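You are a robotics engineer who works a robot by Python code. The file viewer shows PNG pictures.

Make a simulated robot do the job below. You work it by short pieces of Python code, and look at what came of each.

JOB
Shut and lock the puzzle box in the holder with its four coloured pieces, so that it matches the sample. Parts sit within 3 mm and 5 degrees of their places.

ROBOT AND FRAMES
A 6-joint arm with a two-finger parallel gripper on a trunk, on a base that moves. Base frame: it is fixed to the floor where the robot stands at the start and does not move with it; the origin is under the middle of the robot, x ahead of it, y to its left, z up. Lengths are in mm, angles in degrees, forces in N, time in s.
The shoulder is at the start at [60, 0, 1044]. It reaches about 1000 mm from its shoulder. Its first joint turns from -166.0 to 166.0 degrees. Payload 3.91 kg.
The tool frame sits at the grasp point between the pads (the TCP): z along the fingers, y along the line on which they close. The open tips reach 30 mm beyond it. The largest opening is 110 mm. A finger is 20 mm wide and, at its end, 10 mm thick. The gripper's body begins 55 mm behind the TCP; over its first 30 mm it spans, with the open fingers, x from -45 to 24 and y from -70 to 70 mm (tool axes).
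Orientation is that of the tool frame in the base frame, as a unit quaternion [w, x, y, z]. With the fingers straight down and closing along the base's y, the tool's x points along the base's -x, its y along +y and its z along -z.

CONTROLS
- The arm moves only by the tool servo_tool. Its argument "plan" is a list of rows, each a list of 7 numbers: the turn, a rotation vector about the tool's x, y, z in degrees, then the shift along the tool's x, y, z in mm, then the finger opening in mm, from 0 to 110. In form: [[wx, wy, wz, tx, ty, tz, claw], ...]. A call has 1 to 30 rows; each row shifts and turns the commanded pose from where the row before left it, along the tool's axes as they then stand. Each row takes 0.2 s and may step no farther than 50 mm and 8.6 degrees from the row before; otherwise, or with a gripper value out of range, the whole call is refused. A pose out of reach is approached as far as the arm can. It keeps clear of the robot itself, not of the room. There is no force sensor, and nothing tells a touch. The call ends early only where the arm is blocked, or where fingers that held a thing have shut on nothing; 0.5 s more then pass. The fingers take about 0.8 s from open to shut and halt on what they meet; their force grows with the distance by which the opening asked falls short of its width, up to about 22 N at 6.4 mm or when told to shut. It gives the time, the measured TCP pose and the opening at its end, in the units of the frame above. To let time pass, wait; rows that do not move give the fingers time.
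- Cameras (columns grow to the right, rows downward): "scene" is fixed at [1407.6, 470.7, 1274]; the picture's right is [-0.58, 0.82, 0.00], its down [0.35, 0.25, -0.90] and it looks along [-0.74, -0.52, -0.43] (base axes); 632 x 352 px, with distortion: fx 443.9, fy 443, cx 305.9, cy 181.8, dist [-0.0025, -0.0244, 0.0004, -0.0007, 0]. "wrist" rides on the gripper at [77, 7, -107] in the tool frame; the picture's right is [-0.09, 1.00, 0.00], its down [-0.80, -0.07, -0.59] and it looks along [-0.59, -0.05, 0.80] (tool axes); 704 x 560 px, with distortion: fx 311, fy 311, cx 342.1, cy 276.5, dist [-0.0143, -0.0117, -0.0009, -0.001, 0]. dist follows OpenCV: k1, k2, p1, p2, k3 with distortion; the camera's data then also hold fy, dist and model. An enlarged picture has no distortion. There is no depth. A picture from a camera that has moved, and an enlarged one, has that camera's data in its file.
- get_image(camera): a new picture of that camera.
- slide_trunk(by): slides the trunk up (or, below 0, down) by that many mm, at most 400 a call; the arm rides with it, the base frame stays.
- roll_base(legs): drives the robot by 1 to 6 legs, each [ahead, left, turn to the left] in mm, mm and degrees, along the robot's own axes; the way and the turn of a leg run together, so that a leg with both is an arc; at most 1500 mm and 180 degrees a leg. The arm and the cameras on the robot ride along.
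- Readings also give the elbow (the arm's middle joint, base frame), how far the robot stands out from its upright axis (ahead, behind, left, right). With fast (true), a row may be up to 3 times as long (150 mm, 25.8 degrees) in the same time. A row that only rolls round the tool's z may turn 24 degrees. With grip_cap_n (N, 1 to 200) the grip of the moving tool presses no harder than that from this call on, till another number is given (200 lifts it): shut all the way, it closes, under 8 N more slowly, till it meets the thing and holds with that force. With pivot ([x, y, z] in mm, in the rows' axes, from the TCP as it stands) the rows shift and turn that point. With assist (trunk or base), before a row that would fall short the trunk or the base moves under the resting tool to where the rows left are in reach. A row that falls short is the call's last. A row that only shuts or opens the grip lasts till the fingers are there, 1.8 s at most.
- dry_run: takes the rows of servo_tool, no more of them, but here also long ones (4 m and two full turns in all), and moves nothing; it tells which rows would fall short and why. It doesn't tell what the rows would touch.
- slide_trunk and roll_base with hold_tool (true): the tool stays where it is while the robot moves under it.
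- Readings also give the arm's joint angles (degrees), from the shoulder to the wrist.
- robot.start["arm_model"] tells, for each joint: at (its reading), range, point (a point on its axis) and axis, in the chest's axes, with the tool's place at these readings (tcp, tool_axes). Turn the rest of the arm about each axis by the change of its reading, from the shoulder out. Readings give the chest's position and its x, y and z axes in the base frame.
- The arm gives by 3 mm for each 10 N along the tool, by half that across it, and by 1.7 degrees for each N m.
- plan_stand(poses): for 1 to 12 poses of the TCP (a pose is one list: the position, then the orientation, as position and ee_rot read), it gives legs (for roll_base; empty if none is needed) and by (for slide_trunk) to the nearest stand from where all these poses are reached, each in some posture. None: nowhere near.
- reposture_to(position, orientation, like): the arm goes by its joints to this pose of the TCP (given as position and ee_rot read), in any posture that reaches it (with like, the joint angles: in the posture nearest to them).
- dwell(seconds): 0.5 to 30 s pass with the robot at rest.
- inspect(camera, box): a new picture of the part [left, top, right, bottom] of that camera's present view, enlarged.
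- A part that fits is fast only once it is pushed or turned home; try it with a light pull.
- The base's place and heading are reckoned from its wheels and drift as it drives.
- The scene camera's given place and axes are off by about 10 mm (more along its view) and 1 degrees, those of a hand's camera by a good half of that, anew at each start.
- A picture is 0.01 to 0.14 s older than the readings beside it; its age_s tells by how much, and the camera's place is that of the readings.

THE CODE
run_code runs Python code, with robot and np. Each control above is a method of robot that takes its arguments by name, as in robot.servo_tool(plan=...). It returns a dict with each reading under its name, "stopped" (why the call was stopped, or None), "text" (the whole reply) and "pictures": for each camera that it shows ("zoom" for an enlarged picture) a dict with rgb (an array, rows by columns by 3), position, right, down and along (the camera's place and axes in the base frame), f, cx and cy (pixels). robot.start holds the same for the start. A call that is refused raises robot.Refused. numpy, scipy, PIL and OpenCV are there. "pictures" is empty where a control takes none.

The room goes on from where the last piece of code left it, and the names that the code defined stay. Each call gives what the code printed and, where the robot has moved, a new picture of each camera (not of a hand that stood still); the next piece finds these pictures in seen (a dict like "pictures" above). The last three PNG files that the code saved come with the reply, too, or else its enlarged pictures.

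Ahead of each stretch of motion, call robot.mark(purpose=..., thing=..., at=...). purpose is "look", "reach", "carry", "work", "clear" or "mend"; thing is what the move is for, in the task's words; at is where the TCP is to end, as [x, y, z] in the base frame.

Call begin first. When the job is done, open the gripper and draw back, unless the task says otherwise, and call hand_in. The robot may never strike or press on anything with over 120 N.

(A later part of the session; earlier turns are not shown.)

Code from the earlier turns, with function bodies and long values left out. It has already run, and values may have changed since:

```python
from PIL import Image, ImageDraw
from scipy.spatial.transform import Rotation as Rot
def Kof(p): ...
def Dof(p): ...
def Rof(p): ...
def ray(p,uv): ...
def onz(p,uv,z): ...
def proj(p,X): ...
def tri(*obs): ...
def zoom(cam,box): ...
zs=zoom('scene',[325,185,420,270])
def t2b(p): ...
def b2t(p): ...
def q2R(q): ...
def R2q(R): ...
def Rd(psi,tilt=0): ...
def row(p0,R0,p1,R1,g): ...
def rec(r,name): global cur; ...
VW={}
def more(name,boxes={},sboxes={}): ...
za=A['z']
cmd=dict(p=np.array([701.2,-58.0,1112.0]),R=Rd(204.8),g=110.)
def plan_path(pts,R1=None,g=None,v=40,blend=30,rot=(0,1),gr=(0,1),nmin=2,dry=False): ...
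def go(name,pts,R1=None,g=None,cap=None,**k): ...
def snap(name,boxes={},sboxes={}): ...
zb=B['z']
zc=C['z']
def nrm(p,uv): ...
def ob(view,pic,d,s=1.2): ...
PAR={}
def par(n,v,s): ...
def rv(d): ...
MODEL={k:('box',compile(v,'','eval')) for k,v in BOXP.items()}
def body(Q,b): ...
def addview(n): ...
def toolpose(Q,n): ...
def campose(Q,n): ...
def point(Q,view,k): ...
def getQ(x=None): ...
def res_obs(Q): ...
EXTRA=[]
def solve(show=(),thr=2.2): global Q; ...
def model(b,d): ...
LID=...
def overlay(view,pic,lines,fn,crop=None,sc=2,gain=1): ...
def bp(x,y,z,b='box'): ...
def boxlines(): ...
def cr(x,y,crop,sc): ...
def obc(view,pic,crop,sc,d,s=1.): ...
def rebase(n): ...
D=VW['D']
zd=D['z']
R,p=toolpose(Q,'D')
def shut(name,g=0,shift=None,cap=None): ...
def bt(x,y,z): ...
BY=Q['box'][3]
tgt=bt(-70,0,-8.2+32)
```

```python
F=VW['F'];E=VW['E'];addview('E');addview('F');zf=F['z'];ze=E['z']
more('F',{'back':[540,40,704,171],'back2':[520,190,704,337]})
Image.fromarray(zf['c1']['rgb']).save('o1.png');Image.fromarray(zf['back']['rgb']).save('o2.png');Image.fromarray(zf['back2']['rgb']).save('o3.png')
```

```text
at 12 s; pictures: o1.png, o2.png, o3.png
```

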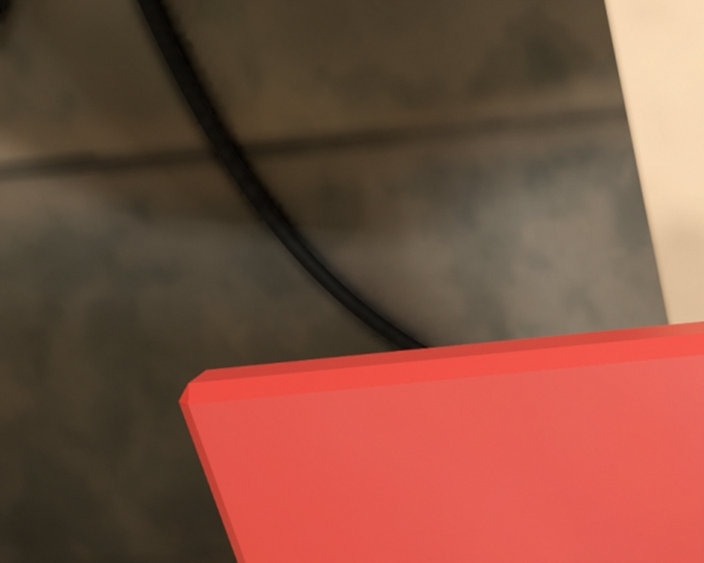

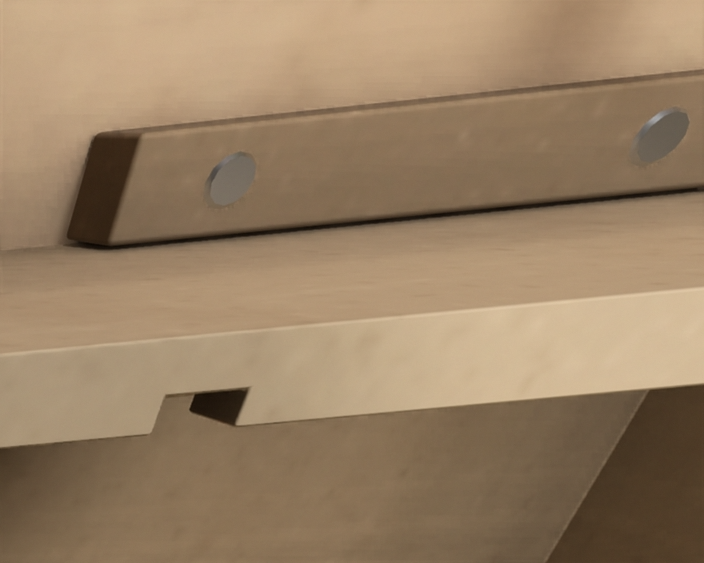

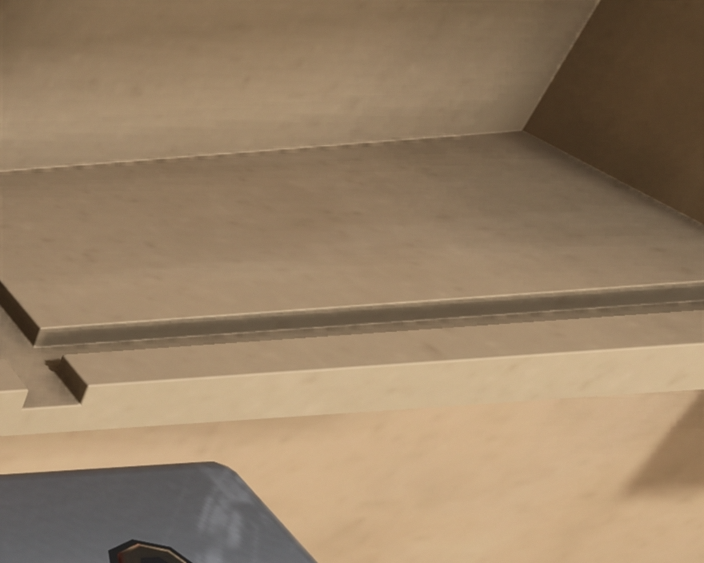

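```python
par('lidF',[500,-430,846,0,0,1.3],50);model('lidF',{'F'+k:v for k,v in LID.items()})
ob('F',zf['c2'],dict(fpo=(384,169),fpi=(355,301),fpb=(91,57),gp1=(278,259),gp2=(314,282),gp3=(290,211),gp4=(324,227),hp1=(236,72),hp2=(400,57),hp3=(472,73),hp4=(291,91),Fpp=(192,245),Fppa=(203,240),Fppb=(191,225),Fppc=(177,217)))
ob('F',zf['c3'],dict(fmo=(349,443),fmi=(365,366),gm1=(312,269),gm2=(338,316),gm3=(306,302),gm4=(331,346),sm1=(660,347),sm2=(652,378),gs3=(587,250),gs1=(681,243),hm1=(293,82),hm2=(426,72),hm3=(460,120),hm4=(321,130),Fpm=(231,320),Fpma=(239,316)))
ob('F',zf['c1'],dict(Fmp=(191,405),Fmpa=(179,401),Fmpb=(188,384),Fmpc=(207,369)))
ob('F',zf['full'],dict(Fmm=(169,471)))
ob('F',zf['back'],dict(sc3=(232,180),sc4=(663,136),sp1=(151,433),sp2=(165,396),sp3=(250,386),sp4=(236,426)))
ob('F',zf['back2'],dict(fl3=(523,130),sm3=(81,404),sm4=(88,385),gs2=(63,355)))
ob('S',zf['s'],dict(Fmm=(227,48),Fmp=(432,55)),1.5)
solve(['box','lidF','la','lb','lc','lt','he_t','he_r','t_F','r_F','Wg','g1','g2','Wi','W','s1','s2','Ws','h1','h2','hz1','hz2','k1','k2','kz1','kz2','Fl','Li','H'])
def rel(b,ref='box'):
    Rb,pb=body(Q,ref);R,p=body(Q,b);return Rb.T@R,Rb.T@(p-pb)
R,p=rel('lidF');print('lid in box',p,np.degrees(Rot.from_matrix(R).as_rotvec()))
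for sx in(1,-1):
    for sy in(1,-1): print(sx,sy,p+R@[sx*(Q['la']+Q['lc']),sy*(Q['lb']+Q['lc']),-Q['lt']/2])
print('groove mid',(Q['g1']+Q['g2'])/2)
```

```text
he_t [-2.29 -0.91  1.88] +- [0.32 0.25 0.61]
he_r [-0.   -0.25  0.22] +- [0.07 0.08 0.08]
box [ 571.27 -430.19  854.98    1.19] +- [0.35 0.41 0.73 0.1 ]
W [49.84] +- [0.11]
Wi [40.19] +- [0.09]
Li [155.89] +- [0.37]
s1 [27.27] +- [0.08]
s2 [36.36] +- [0.09]
Ws [44.06] +- [0.1]
H [74.38] +- [0.38]
g1 [-15.05] +- [0.1]
g2 [-7.68] +- [0.11]
h1 [8.25] +- [0.12]
h2 [25.23] +- [0.13]
hz1 [-52.03] +- [0.28]
hz2 [-37.18] +- [0.27]
k1 [9.04] +- [0.11]
k2 [24.32] +- [0.13]
kz1 [-49.78] +- [0.21]
kz2 [-39.76] +- [0.19]
la [59.99] +- [0.16]
lb [42.16] +- [0.11]
Wg [44.19] +- [0.11]
Fl [-66.92] +- [0.32]
lc [1.22] +- [0.04]
lt [5.97] +- [0.13]
t_F [ 0.65 -0.5   0.18] +- [0.37 0.31 0.34]
r_F [-0.18  0.06  0.07] +- [0.09 0.07 0.06]
lidF [ 500.89 -430.42  846.1     0.15   -0.69    1.52] +- [0.37 0.45 0.76 0.2  0.28 0.12]
rms 0.6599120018726555
  big B gm1 [ 0.02 -2.65]
  big F gp2 [-0.18 -3.19]
  big F hp4 [2.03 0.89]
  big F Fpm [-0.62  2.19]
lid in box [-70.37   1.23  -8.88] [ 0.14 -0.7   0.33]
1 1 [ -9.38  44.97 -11.02]
1 -1 [ -8.88 -41.78 -11.23]
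-1 1 [-131.78   44.27  -12.51]
-1 -1 [-131.27  -42.49  -12.72]
groove mid -11.367154944045245
at 12 s; pictures: none, as the robot has not moved
```

```python
def nudge(name,steps,drot=(0,0,0),**k):
    Rb,pb=body(Q,'box')
    return go(name,[b2t(cmd['p']+Rb@np.array(s,float)) for s in steps],rv(Rb@np.array(drot,float))@cmd['R'],**k)
nudge('toG',[[7,-1.0,0.3]],(-.1,.25,-.3),v=4,nmin=3)
snap('G',{'c1':[165,90,285,186],'back':[540,40,704,171],'back2':[520,190,704,337]})
more('G',{'c2':[440,85,580,197],'c3':[415,235,535,331]},{'s':[245,155,325,215]})
```

```text
toG | None | pos [659.8, -98.4, 878.1] T [ 507.4  -433.09  878.1 ] q [-0.003, 0.476, 0.879, 0.0] gap 13.1 j [39.6, 40.9, 0.0, 102.2, 0.2, 37.0, 42.0]
  rows 3 reading-cmd (T) [-1.12 -0.35 -0.6 ] rot [ 0.4  -0.08  0.16]
  picture-cmd (T) [-1.24  1.95  0.17] rot [ 0.44 -0.12 -0.01]
at 13 s; pictures: scene, wrist, 104_zoom.png, 105_zoom.png, 106_zoom.png
```

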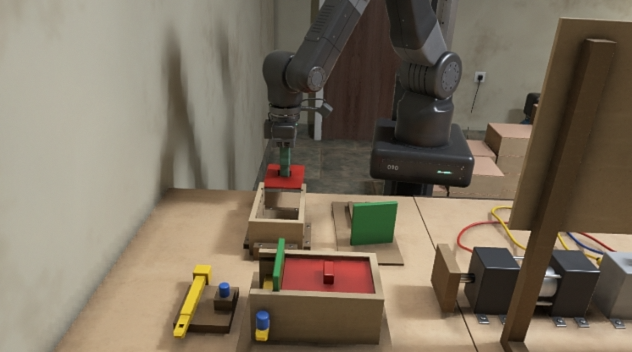

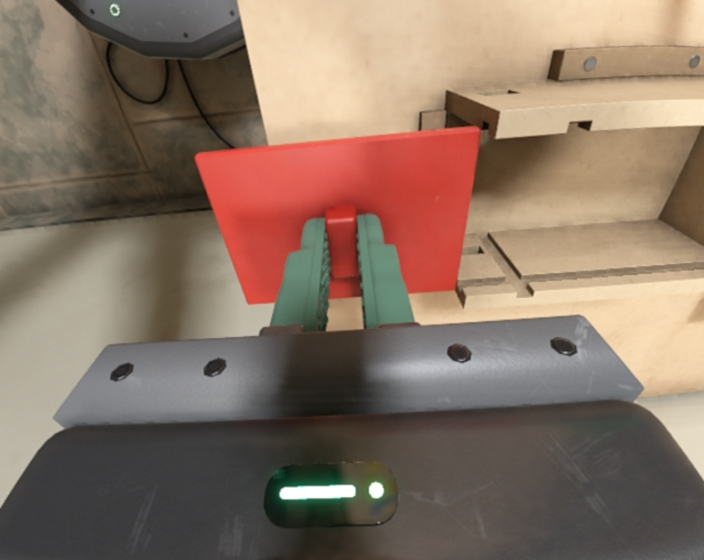

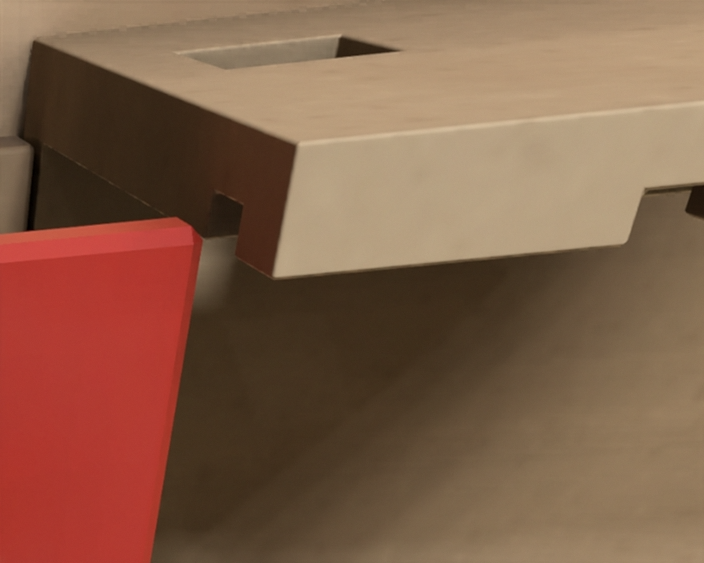

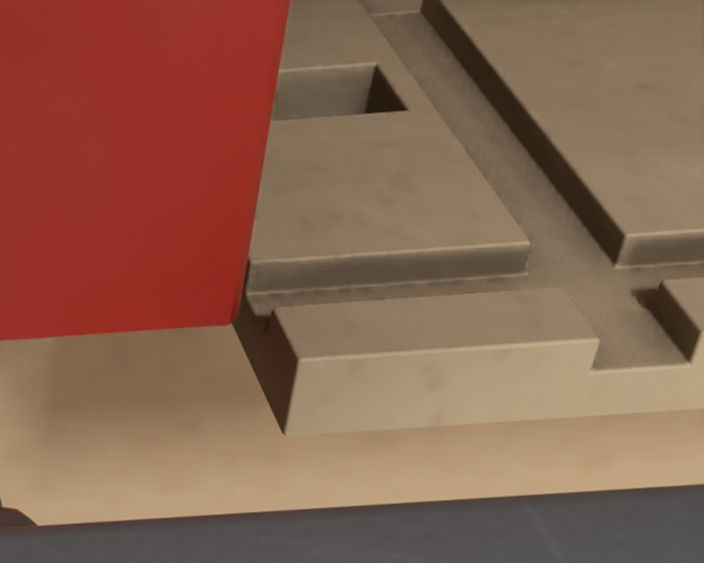

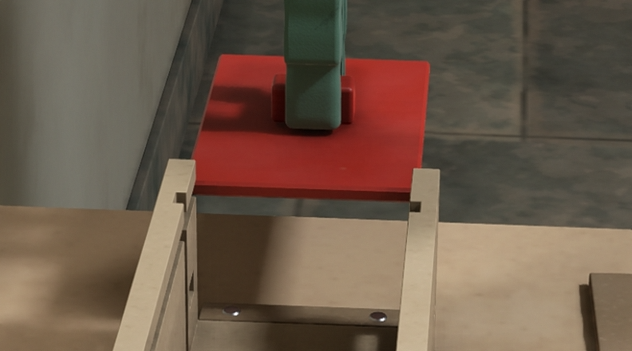

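```python
G=VW['G'];addview('G');zg=G['z']
ob('G',zg['c2'],dict(fpo=(297,143),fpi=(273,279),fpb=(35,39),gp3=(214,191),gp4=(244,205),hp1=(173,53),hp2=(341,35),hp3=(405,50),hp4=(223,70),sp1=(626,243),sp2=(644,189)))
ob('G',zg['c3'],dict(fmo=(284,435),fmi=(298,358),gm1=(249,261),gm2=(272,308),sm1=(599,338),sm2=(591,370),sm3=(691,363),gs3=(529,241),gs1=(624,234),hm2=(376,63),hm3=(408,110)))
solve(['box','lidF','t_G','r_G'])
def inhand(b,n):
    R,p=toolpose(Q,n);Rl,pl=body(Q,b);return R.T@Rl,R.T@(pl-p)
def held(n,ih):
    R,p=toolpose(Q,n);Rb,pb=body(Q,'box');return Rb.T@R@ih[0],Rb.T@(p+R@ih[1]-pb)
IH=inhand('lidF','F');print(IH)
def lidrep(n):
    R,p=held(n,IH);print('lid in box',p,np.degrees(Rot.from_matrix(R).as_rotvec()))
    for sx in(1,-1):
        for sy in(1,-1): print(sx,sy,p+R@[sx*(Q['la']+Q['lc']),sy*(Q['lb']+Q['lc']),-Q['lt']/2])
lidrep('G')
for n in 'ABCDFG':
    R,p=toolpose(Q,n);print(n,'read',b2t(VW[n]['p']-p),'pic',b2t(VW[n]['pp']-p),'cmd',b2t(VW[n]['pc']-p))
```

```text
box [ 571.02 -430.11  855.34    1.15] +- [0.3  0.38 0.71 0.09]
lidF [ 500.68 -430.32  846.45    0.15   -0.69    1.5 ] +- [0.32 0.41 0.74 0.2  0.28 0.12]
t_G [ 0.63 -0.03 -0.46] +- [0.31 0.27 0.31]
r_G [-0.08 -0.03 -0.  ] +- [0.07 0.07 0.06]
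rms 0.6865342641926775
  big B gm1 [-0.04 -2.72]
  big C hp3 [-0.27 -2.19]
  big C hp4 [-0.93 -2.35]
  big F gp2 [-0.12 -3.18]
  big F Fpm [-0.65  2.22]
  big G gp3 [-1.57 -2.39]
(array([[ 0.  ,  1.  , -0.  ],
       [ 1.  , -0.  , -0.01],
       [-0.01, -0.  , -1.  ]]), array([-0.57, -0.07, 32.15]))
lid in box [-63.21  -1.02  -9.47] [ 0.32 -0.35  0.02]
1 1 [ -2.03  42.39 -11.85]
1 -1 [ -1.99 -44.35 -12.33]
-1 1 [-124.39   42.34  -12.58]
-1 -1 [-124.35  -44.4   -13.07]
A read [ 1.   -0.87 -0.68] pic [ 0.09 -0.05  0.84] cmd [ 1.04 -0.42  0.22]
B read [ 0.5  -0.4  -1.56] pic [-0.33  0.16 -0.59] cmd [ 2.39 -0.34  0.84]
C read [-0.58 -0.14 -0.18] pic [0.1  0.66 1.16] cmd [ 2.74 -1.56 -0.48]
D read [ 0.82 -1.07 -0.35] pic [0.62 0.53 0.64] cmd [-1.66  0.11  0.91]
F read [-0.56 -0.36 -1.7 ] pic [-0.28  1.35  0.9 ] cmd [ 0.89 -2.1  -0.2 ]
G read [-0.57 -1.12  0.08] pic [-0.69  1.18  0.84] cmd [ 0.55 -0.77  0.68]
at 13 s; pictures: none, as the robot has not moved
```

```python
def steps(name,lst,g=None,cap=None):
    # lst: cumulative [x,y,z,(rx,ry,rz)] in box axes
    Rb,pb=body(Q,'box');p,R=cmd['p'],cmd['R'];rows=[];g=cmd['g'] if g is None else g
    for s in lst:
        s=np.r_[s,np.zeros(6-len(s))];q=cmd['p']+Rb@s[:3];Rq=rv(Rb@s[3:])@cmd['R'];rows.append(row(p,R,q,Rq,g));p,R=q,Rq
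    r=robot.servo_tool(plan=rows) if cap is None else robot.servo_tool(plan=rows,grip_cap_n=cap)
    cmd.update(p=p,R=R,g=g);rec(r,name)
    print('  reading-cmd (T)',b2t(np.array(r['position'])-p),'rot',b2t(np.degrees(Rot.from_matrix(q2R(r['ee_rot'])@R.T).as_rotvec())))
    return r
robot.mark(purpose='work',thing='red lid',at=list(bp(98.5,0,23.8)))
steps('toH',[[x,.8,.9,-.3,.15,0] for x in (1,3,6,10,16,24,31,35)])
snap('H')
more('H',{'c2':[400,85,540,197],'c3':[385,235,505,331]},{'s':[245,165,325,225]})
```

```text
toH | None | pos [690.4, -78.0, 877.1] T [ 544.16 -432.    877.1 ] q [0.0, 0.476, 0.88, -0.001] gap 13.1 j [36.1, 42.3, 0.0, 99.0, -0.2, 38.6, 45.8]
  reading-cmd (T) [ 0.66 -0.77 -2.5 ] rot [ 0.35 -0.29  0.22]
  picture-cmd (T) [-0.02 -0.21 -0.59] rot [ 0.26 -0.3   0.09]
at 15 s; pictures: scene, wrist, 110_zoom.png, 111_zoom.png, 112_zoom.png
```

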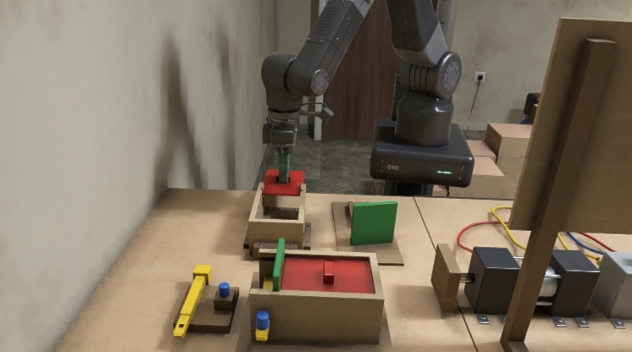

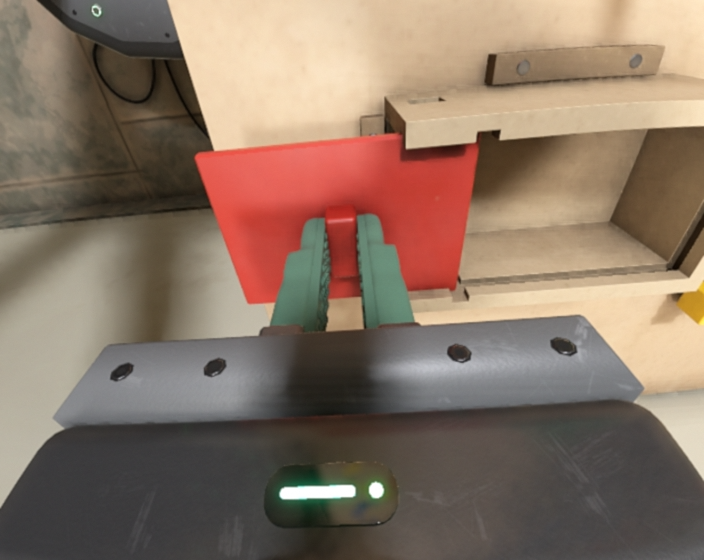

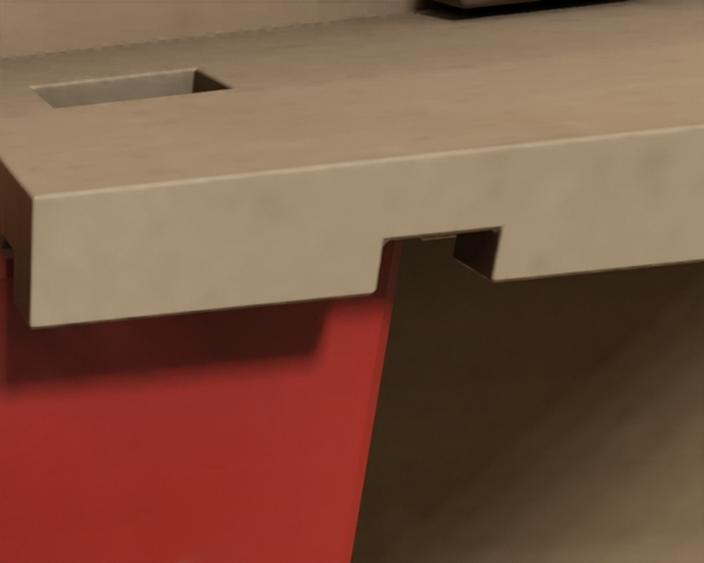

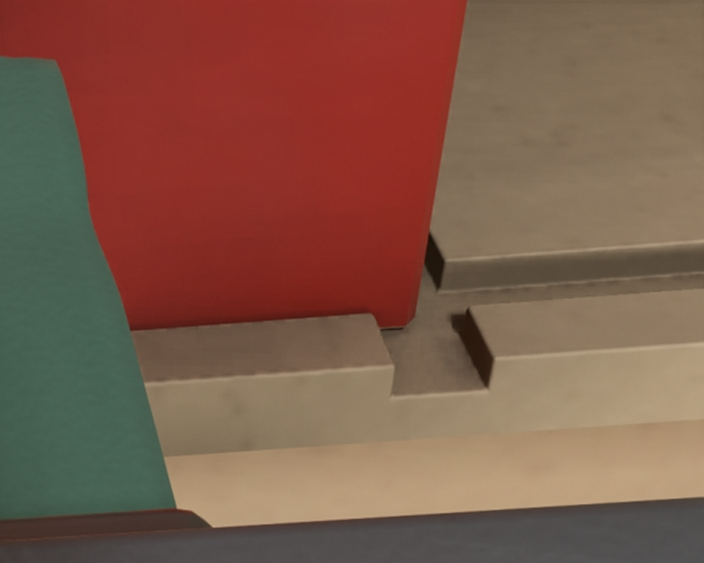

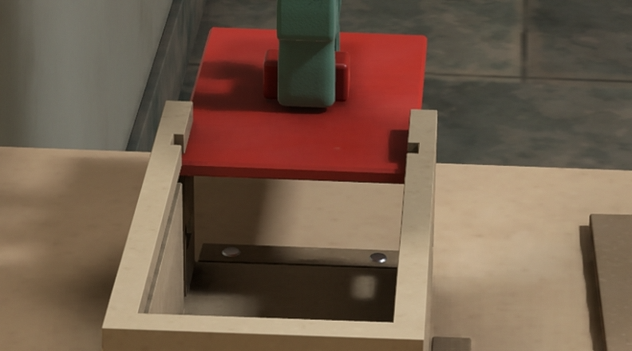

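```python
steps('toI',[[x,.7,.4,-.1,.1,-.1] for x in (2,5,10,19,31,45,60,75,89,101,110,116,120,123,125.5,127.5)])
snap('I')
more('I',{'c2':[105,95,285,239],'c3':[400,85,560,325]},{'s':[240,175,320,235]})
```

```text
toI | None | pos [795.3, -8.1, 879.0] T [ 670.16 -428.31  879.  ] q [0.0, 0.476, 0.88, -0.002] gap 13.1 j [26.3, 49.0, 0.0, 83.3, -0.3, 47.7, 55.6]
  reading-cmd (T) [-0.8  -0.35 -1.  ] rot [ 0.4  -0.29  0.32]
  picture-cmd (T) [-0.2   1.67 -0.76] rot [ 0.35 -0.36  0.15]
at 18 s; pictures: scene, wrist, 116_zoom.png, 117_zoom.png, 118_zoom.png
```

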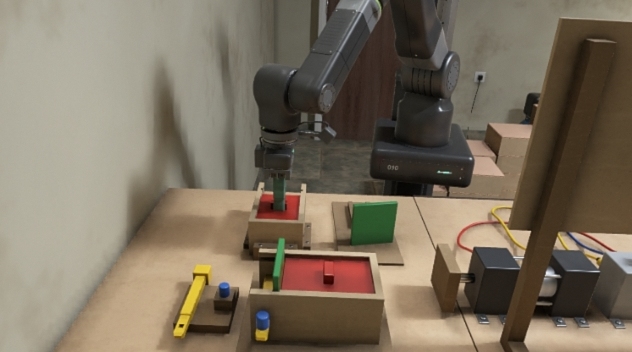

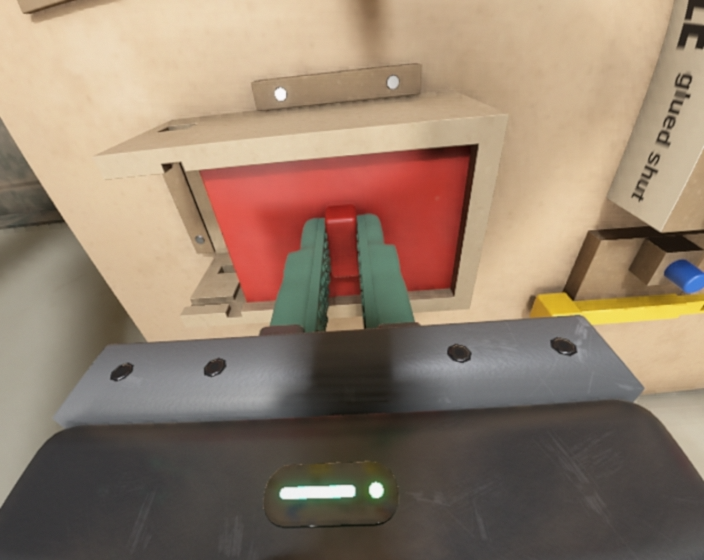

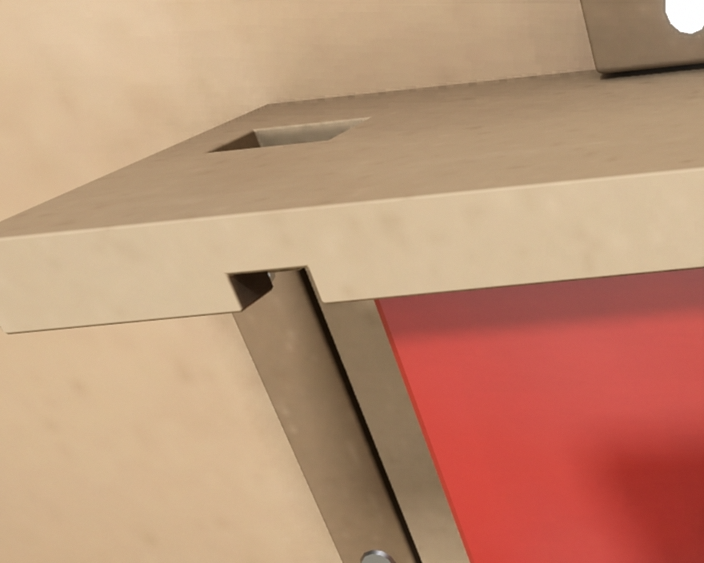

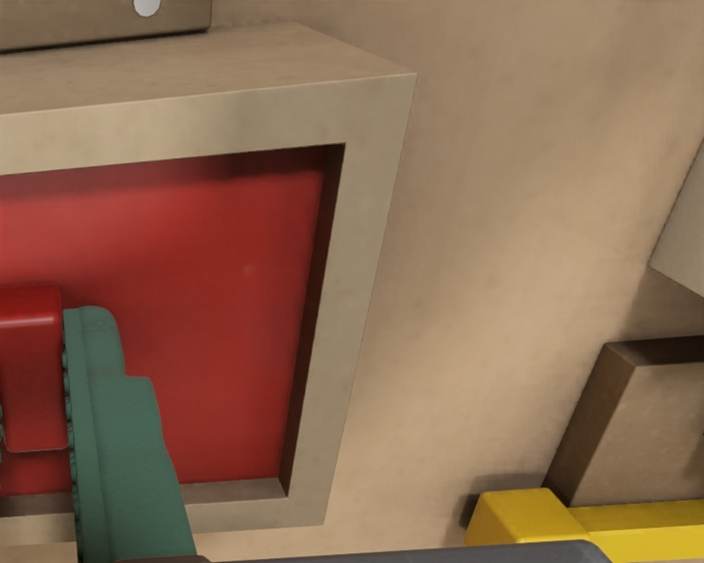

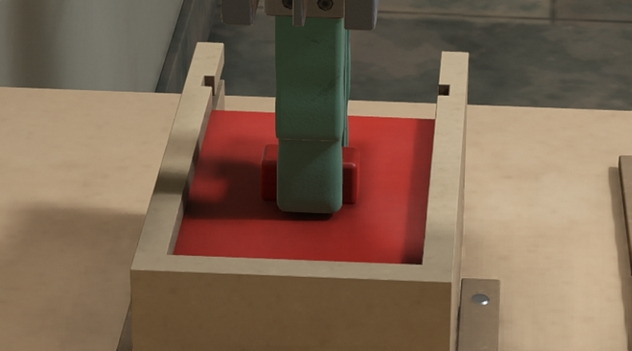

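```python
more('I',{'scr':[240,40,440,140]})
more('I',{'m':[170,225,290,321],'bar':[520,205,704,335],'pin':[590,215,704,320]})
```

```text
at 18 s; pictures: 121_zoom.png, 122_zoom.png, 123_zoom.png
```

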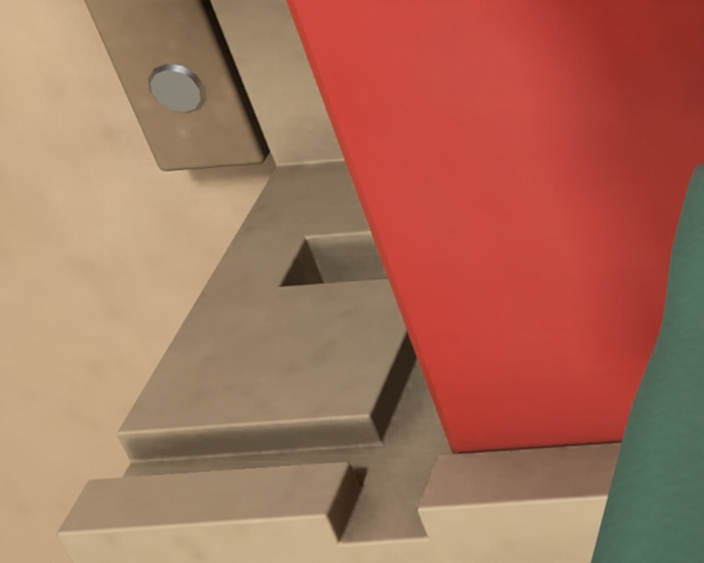

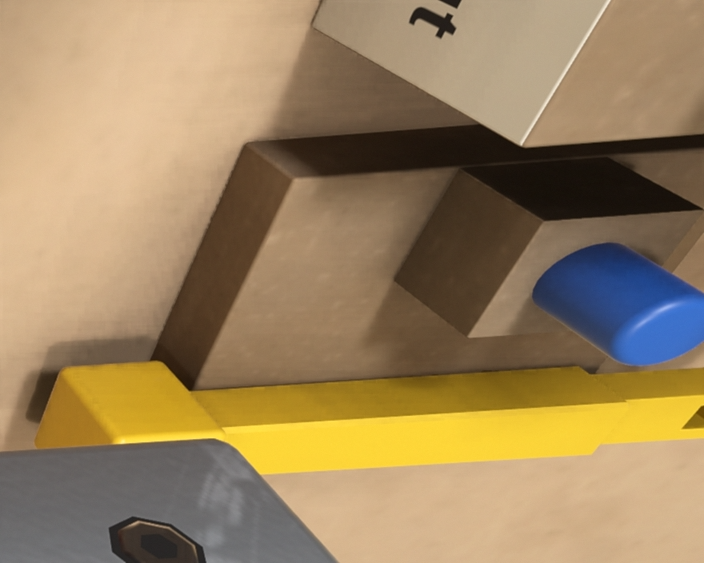

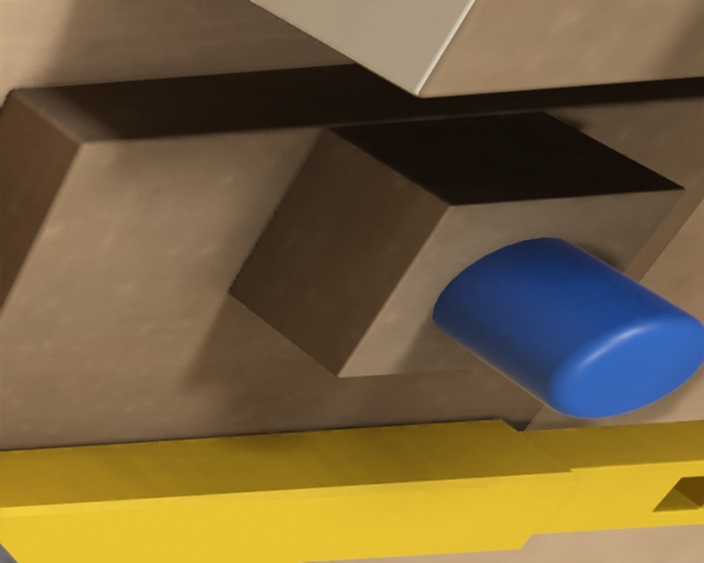

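```python
I=VW['I'];addview('I');zi=I['z']
par('box2',Q['box'],[5,5,.001,3]);PAR['box2'][2][2]=50
EXTRA.append(lambda q:np.array([(q['box2'][2]-q['box'][2])/.1]))
for k,(b,c) in list(MODEL.items()):
    if b=='box': MODEL['2'+k]=('box2',c)
def pre(p,d): return {p+k:v for k,v in d.items()}
ob('I',zi['m'],dict(sc1=(176,90),**pre('2',dict(hm1=(306,236),hm4=(278,287),gm1=(118,432),gm2=(89,480),fmi=(59,533),gs3=(371,415),sm1=(327,514),sm2=(338,543),sm3=(427,537),sm4=(418,508),gs2=(438,456)))))
ob('I',zi['c2'],pre('2',dict(fpi=(8,333),sp1=(243,311),sp2=(226,273),sp3=(307,266),sp4=(322,303),fpb=(268,104))))
ob('I',zi['c3'],pre('2',dict(bpo=(417,73),bpi=(345,142),bmi=(287,497),bmo=(324,525))))
ob('I',I['w'],dict(sc3=(280,94.5),sc4=(392.7,82.7)),.6)
par('gate',[683,-243,878,13],50)
for n,v in dict(gt=4,gw=43.3,gh=93,fl=20,fw=30,fh=14).items(): par(n,v,5)
par('gc',1.3,.5)
GATE={}
for a,sa in(('m','-'),('p','+')):
    for b,sb in(('m','-'),('p','+')):
        GATE['t'+a+b]=f'{sa}(gt-gc),{sb}(gw-gc),0';GATE['f'+a+b]=f'{sa}gt,{sb}(gw-gc),-gc';GATE['s'+a+b]=f'{sa}(gt-gc),{sb}gw,-gc'
        GATE['T'+a+b]=f'{sa}(gt-gc),{sb}(gw-gc),-gh';GATE['F'+a+b]=f'{sa}gt,{sb}(gw-gc),gc-gh';GATE['S'+a+b]=f'{sa}(gt-gc),{sb}gw,gc-gh'
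GATE.update(op='-gt-fl,fw,fh-gh',om='-gt-fl,-fw,fh-gh',ip='-gt,fw,fh-gh',im='-gt,-fw,fh-gh')
model('gate',pre('g_',GATE))
ob('C',zc['gate'],pre('g_',dict(tmp=(457,137),fmp=(443,136),smp=(453,124),spp=(489,115),fmm=(386,541),tmm=(393,548),tpm=(422,543),Fmp=(238,67),Fmm=(236,372),Smp=(245,58),Spp=(268,52),op=(174,153),om=(181,368),ip=(257,130),im=(251,352))),1.5)
ob('D',zd['gate'],pre('g_',dict(Fmp=(215,87),Smp=(226,75),Spp=(264,65),Fmm=(171,523),ip=(248,188),im=(208,504),op=(113,225),om=(103,527))),1.5)
ob('A',za['gate'],pre('g_',dict(fmp=(641,281),tmp=(650,289),tpp=(648,315),Fmm=(100,291),Fmp=(444,142),ip=(414,183),im=(164,288),op=(402,105),om=(146,217))),2)
ob('S',zs,pre('g_',dict(fpm=(240,87),fpp=(419,75),Fpm=(227,250),Fpp=(399,236))),2)
solve(['box','box2','gate','gt','gw','gh','gc','fl','fw','fh','he_t','he_r','t_I','s1','s2','Ws','Fl'])
def gl(p): return [[p+k for k in l] for l in (['tmm','tmp','tpp','tpm','tmm'],['fmm','fmp','Fmp','Fmm','fmm'],['smp','spp','Spp','Smp','smp'],['ip','op','om','im'])]
overlay('B',zb['gate'],gl('g_'),'o1.png',sc=1)
```

```text
he_t [-2.16 -0.69  1.85] +- [0.28 0.2  0.6 ]
he_r [ 0.06 -0.28  0.27] +- [0.05 0.06 0.07]
box [ 570.93 -430.17  855.24    1.15] +- [0.26 0.34 0.67 0.08]
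s1 [27.28] +- [0.06]
s2 [36.34] +- [0.07]
Ws [44.07] +- [0.08]
Fl [-66.92] +- [0.29]
t_I [0.09 0.1  0.11] +- [0.33 0.31 0.27]
box2 [ 571.94 -430.33  855.22    1.21] +- [0.31 0.4  0.67 0.12]
gate [ 684.64 -244.35  876.51   13.56] +- [0.38 0.39 0.71 0.13]
gt [4.08] +- [0.09]
gw [43.42] +- [0.14]
gh [90.21] +- [0.37]
fl [19.51] +- [0.18]
fw [29.49] +- [0.12]
fh [13.33] +- [0.3]
gc [1.38] +- [0.09]
rms 0.6857906830070398
  big B gm1 [ 0.04 -2.69]
  big C hp4 [-1.06 -2.39]
  big F gp2 [-0.05 -3.16]
  big F Fpm [-0.61  2.18]
  big G gp3 [-1.5  -2.38]
  big I 2fpi [-2.21  0.14]
at 18 s; pictures: o1.png
```

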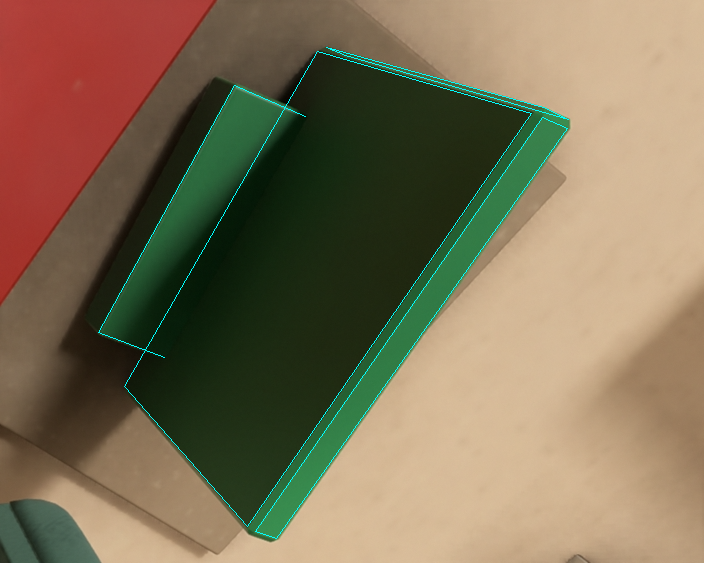

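```python
robot.mark(purpose='clear',thing='red lid',at=list(cmd['p']))
shut('release lid',34)
g=Q['gate'];tgt=np.array([g[0],g[1],g[2]+6])
cmd['R']=rv(t2b([.3,-.25,.15]))@cmd['R']
robot.mark(purpose='reach',thing='green gate',at=list(t2b(tgt)))
c=b2t(cmd['p'])
go('toJ',[[c[0],c[1],922],[g[0],g[1],922],tgt],Rd(122+g[3]),g=30,v=30,blend=[30,30],rot=(.12,.7),gr=(.2,.6))
snap('J')
```

```text
release lid | None | pos [795.6, -5.9, 877.2] T [ 671.58 -426.61  877.2 ] q [0.0, 0.476, 0.88, -0.001] gap 34.2 j [26.2, 49.2, 0.0, 83.1, -0.3, 47.8, 55.6]
toJ | None | pos [710.5, 155.0, 881.8] T [ 684.68 -245.06  881.8 ] q [0.001, 0.378, 0.926, 0.0] gap 31.0 j [5.6, 42.0, 0.0, 98.6, -0.3, 39.3, 63.8]
  rows 10 reading-cmd (T) [ 0.04 -0.71 -0.71] rot [-0.09 -0.07  0.03]
  picture-cmd (T) [-0.54  1.48  0.91] rot [-0.23 -0.01  0.01]
at 22 s; pictures: scene, wrist
```

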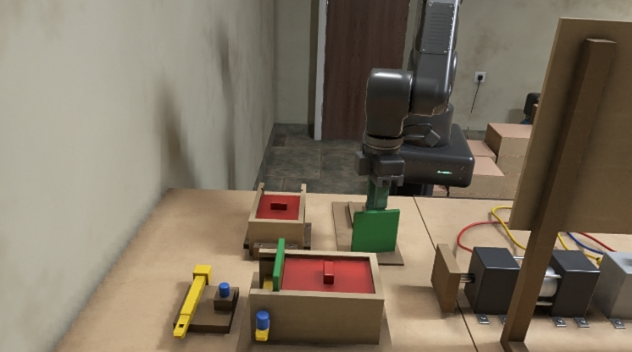

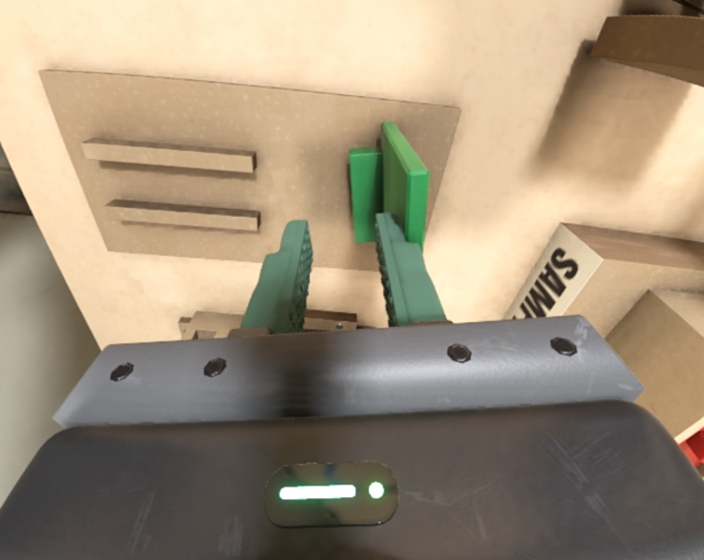

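```python
more('J',{'mat':[20,50,300,274],'box':[165,270,385,350]},{'sbox':[240,175,320,235]})
more('J',{'g':[310,105,490,265]},{'s':[325,185,420,270],'s2':[345,195,410,255]})
print(cur['text'])
```

```text
clock: 22.3
position: [710.5, 155.0, 881.8]
ee_rot: [0.001, 0.378, 0.926, 0.0]
finger_gap: 31.0
joint angles: [5.6, 42.0, 0.0, 98.6, -0.3, 39.3, 63.8]
elbow: [511.6, 153.9, 1398.6]
joints allow a turn about the tool's z of: [110.0, -230.0]
trunk travel left (down, up): [-459.0, 81.0]
robot x, y, heading: [216.9, 45.1, 24.7]
stands out: [555.0, 280.0, 280.0, 280.0]
chest position: [216.9, 46.3, 1044.2]
chest axes: [[0.9077, 0.4196, -0.0011], [-0.4196, 0.9077, 0.0002], [0.0011, 0.0003, 1.0]]
at 22 s; pictures: 132_zoom.png, 133_zoom.png, 134_zoom.png
```

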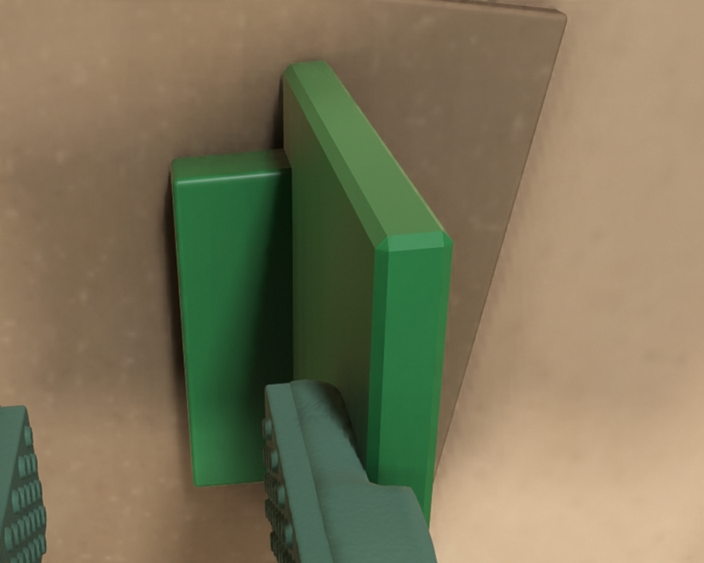

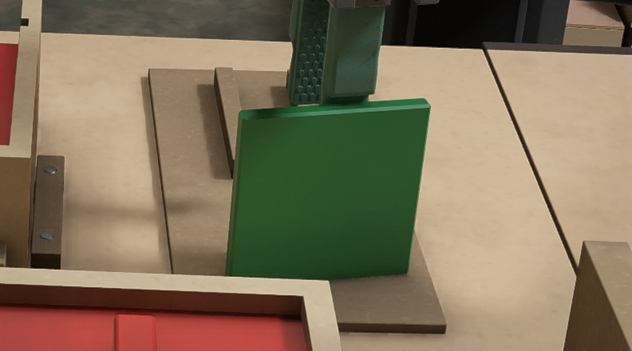

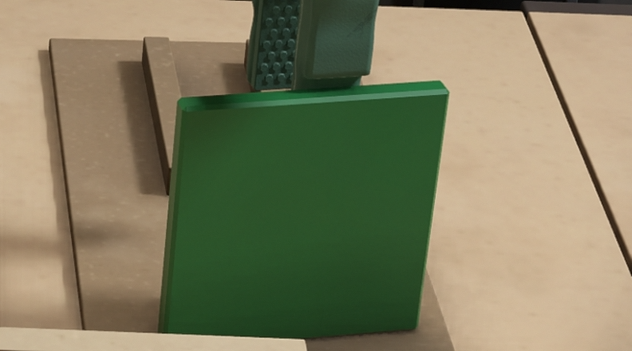

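```python
J=VW['J'];addview('J');zj=J['z']
par('gateJ',[714,-238,876.5,0,0,13],50);model('gateJ',pre('j_',GATE))
ob('J',zj['g'],dict(m3=(567,16),**pre('j_',dict(tmp=(388,251),tpp=(444,247),fmp=(374,248),fpp=(453,243),smp=(386,236),spp=(443,231),Smp=(291,64),Spp=(324,60),Fmp=(283,76),op=(176,181),ip=(290,167),om=(195,486)))),1.3)
ob('J',J['w'],dict(m2=(39.5,71.5),m1=(106.5,249.5),sc4=(339.5,325.5)),.8)
ob('S',zj['s2'],pre('j_',dict(fpm=(183,112),fpp=(448,94),Fpp=(415,329))),2)
solve(['gateJ','gate','t_J','gt','gw','gh'])
ih=inhand('gateJ','J');print('gate in tool',ih[1],ih[0])
Image.fromarray(zj['mat']['rgb']).save('o1.png');Image.fromarray(zj['box']['rgb']).save('o2.png');Image.fromarray(zj['sbox']['rgb']).save('o3.png')
```

```text
gate [ 684.67 -244.27  876.46   13.6 ] +- [0.35 0.36 0.7  0.13]
gt [4.11] +- [0.06]
gw [43.43] +- [0.12]
gh [90.18] +- [0.34]
t_J [ 0.16 -0.31 -0.15] +- [0.36 0.35 0.37]
gateJ [ 715.49 -244.18  876.44   -0.08    0.41   13.15] +- [0.43 0.44 0.79 0.13 0.13 0.24]
rms 0.7124774505284116
  big B gm1 [ 0.04 -2.68]
  big C hp3 [-0.44 -2.18]
  big C hp4 [-1.09 -2.43]
  big F gp2 [-0.05 -3.17]
  big F Fpm [-0.61  2.18]
  big G gp3 [-1.5  -2.38]
  big I 2fpi [-2.21  0.15]
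  big C g_fmm [-0.96  2.04]
  big J j_ip [1.   2.45]
  big J m1 [2.56 0.89]
gate in tool [-7.17 30.1   6.05] [[-0.01  1.   -0.  ]
 [ 1.    0.01  0.01]
 [ 0.01 -0.   -1.  ]]
at 22 s; pictures: o1.png, o2.png, o3.png
```

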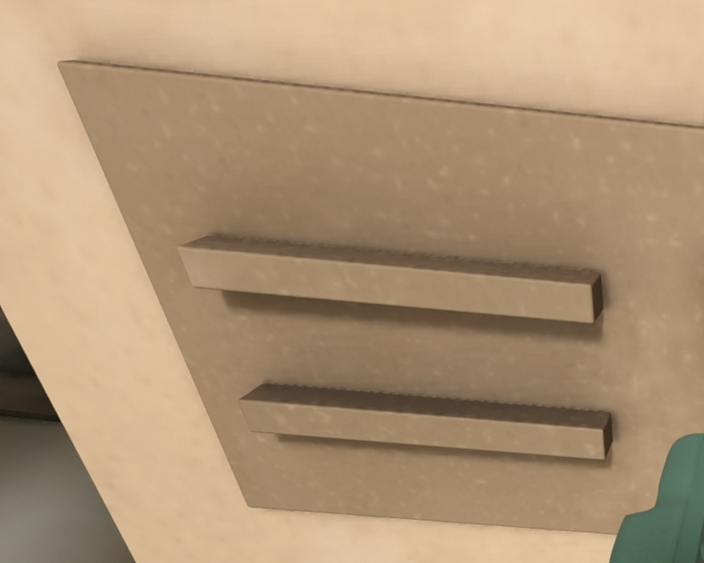

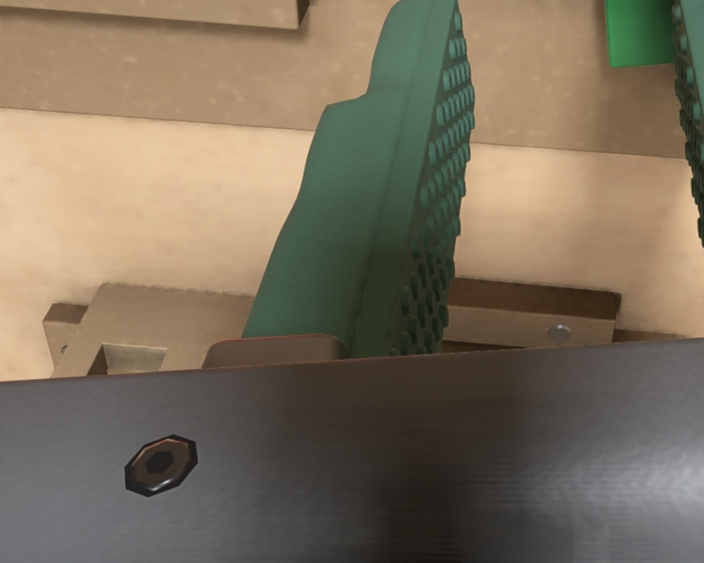

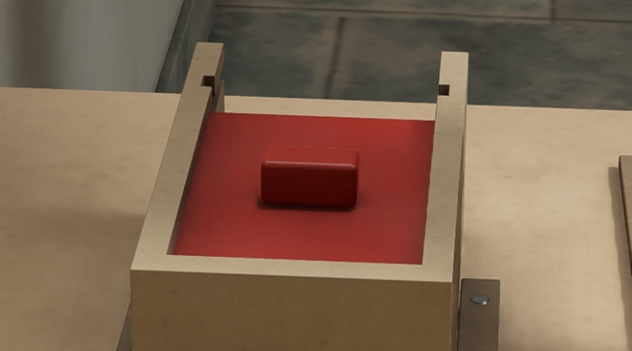

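```python
g=Q['gateJ'];tgt=np.array([g[0]-.4,g[1],g[2]+6]);c=b2t(cmd['p'])
robot.mark(purpose='mend',thing='green gate',at=list(t2b(tgt)))
go('toK',[c+[-2.5,-.6,4],[c[0]-2.5,c[1]-.6,917],[tgt[0],tgt[1],915]],Rd(122+g[5]),g=36,v=14,blend=[2,10],gr=(.6,1))
snap('K',{'g':[270,90,450,260]})
```

```text
toK | None | pos [734.8, 171.7, 913.8] T [ 714.13 -243.77  913.8 ] q [0.002, 0.38, 0.925, -0.001] gap 36.3 j [4.7, 40.6, 0.0, 92.9, -0.3, 46.5, 64.9]
  rows 7 reading-cmd (T) [-0.96  0.41 -1.2 ] rot [-0.25 -0.04  0.19]
  picture-cmd (T) [-1.85  1.49 -0.98] rot [-0.26  0.14  0.08]
at 24 s; pictures: scene, wrist, 138_zoom.png
```

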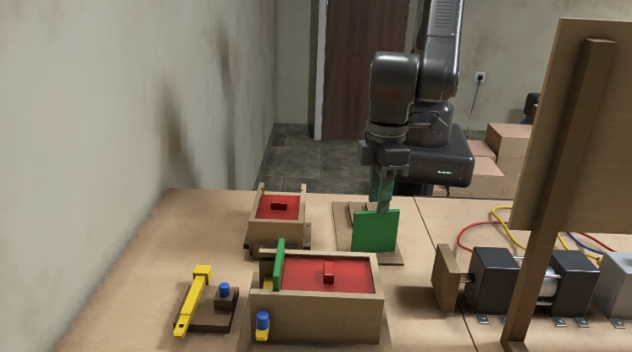

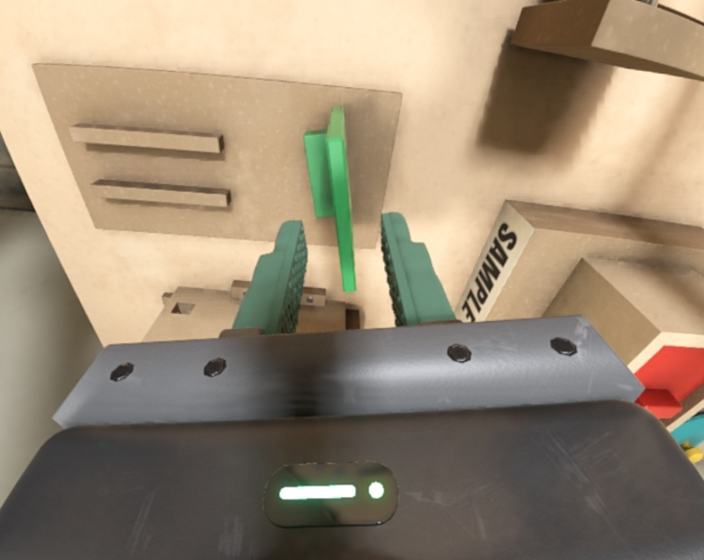

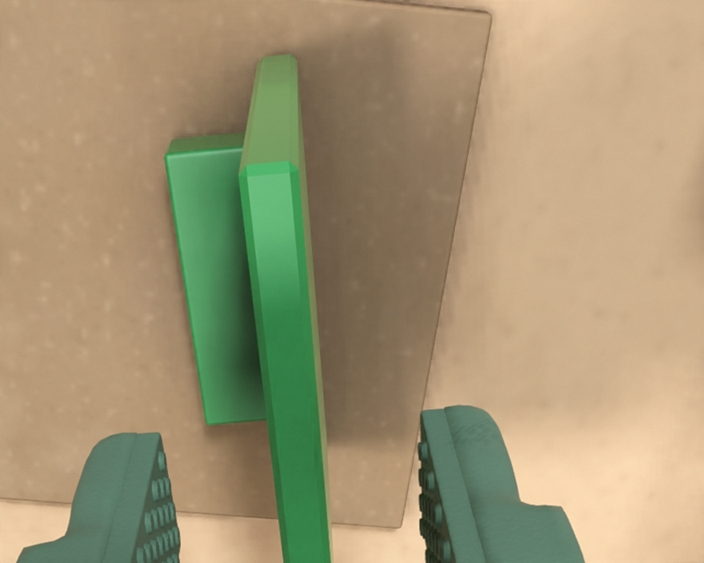

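```python
K=VW['K'];addview('K');zk=K['z']
more('K',{'box':[150,230,380,340],'smp':[540,240,704,430]})
par('gateK',[715,-244,876.5,13],50);model('gateK',pre('k_',GATE))
EXTRA.append(lambda q:np.array([(q['gateK'][2]-q['gate'][2])/.1]))
ob('K',zk['g'],dict(m3=(492,13),**pre('k_',dict(tmp=(247,177),tpp=(290,173),fmp=(238,173),fpp=(299,169),smp=(246,165),spp=(289,161),Smp=(265,57),Spp=(291,55),op=(168,156),om=(207,424)))),1.3)
ob('K',K['w'],dict(m2=(33,65.5),sc4=(310.5,299),k_tmm=(344.5,291),k_tpm=(353.5,290.5)),.8)
solve(['gateK','t_K'],thr=3)
g=Q['gateK'];print(inhand('gateK','K'))
robot.mark(purpose='reach',thing='green gate',at=list(t2b([g[0],g[1],g[2]+6])))
go('toL',[[g[0]+.6,g[1]-.5,g[2]+6.3]],rv(t2b([.15,0,0]))@Rd(122+g[3]-.1),g=26,v=12)
snap('L',{'g':[270,90,450,260]})
```

```text
t_K [ 0.58 -0.3   0.38] +- [0.37 0.34 0.38]
gateK [ 714.38 -244.4   876.3    13.04] +- [0.38 0.42 0.69 0.21]
rms 0.7118425547343844
  big F gp2 [-0.06 -3.18]
(array([[-0.,  1., -0.],
       [ 1.,  0., -0.],
       [-0., -0., -1.]]), array([-0.76,  0.02, 37.99]))
toL | None | pos [735.3, 170.0, 881.1] T [ 713.66 -245.48  881.1 ] q [0.0, 0.384, 0.923, -0.003] gap 24.8 j [4.9, 44.3, 0.0, 93.5, -0.3, 42.4, 65.2]
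  rows 4 reading-cmd (T) [-1.33 -0.59 -1.5 ] rot [-0.35  0.28 -0.12]
  picture-cmd (T) [-1.3   1.16 -0.58] rot [-0.28  0.26 -0.24]
at 26 s; pictures: scene, wrist, 140_zoom.png, 141_zoom.png, 145_zoom.png
```

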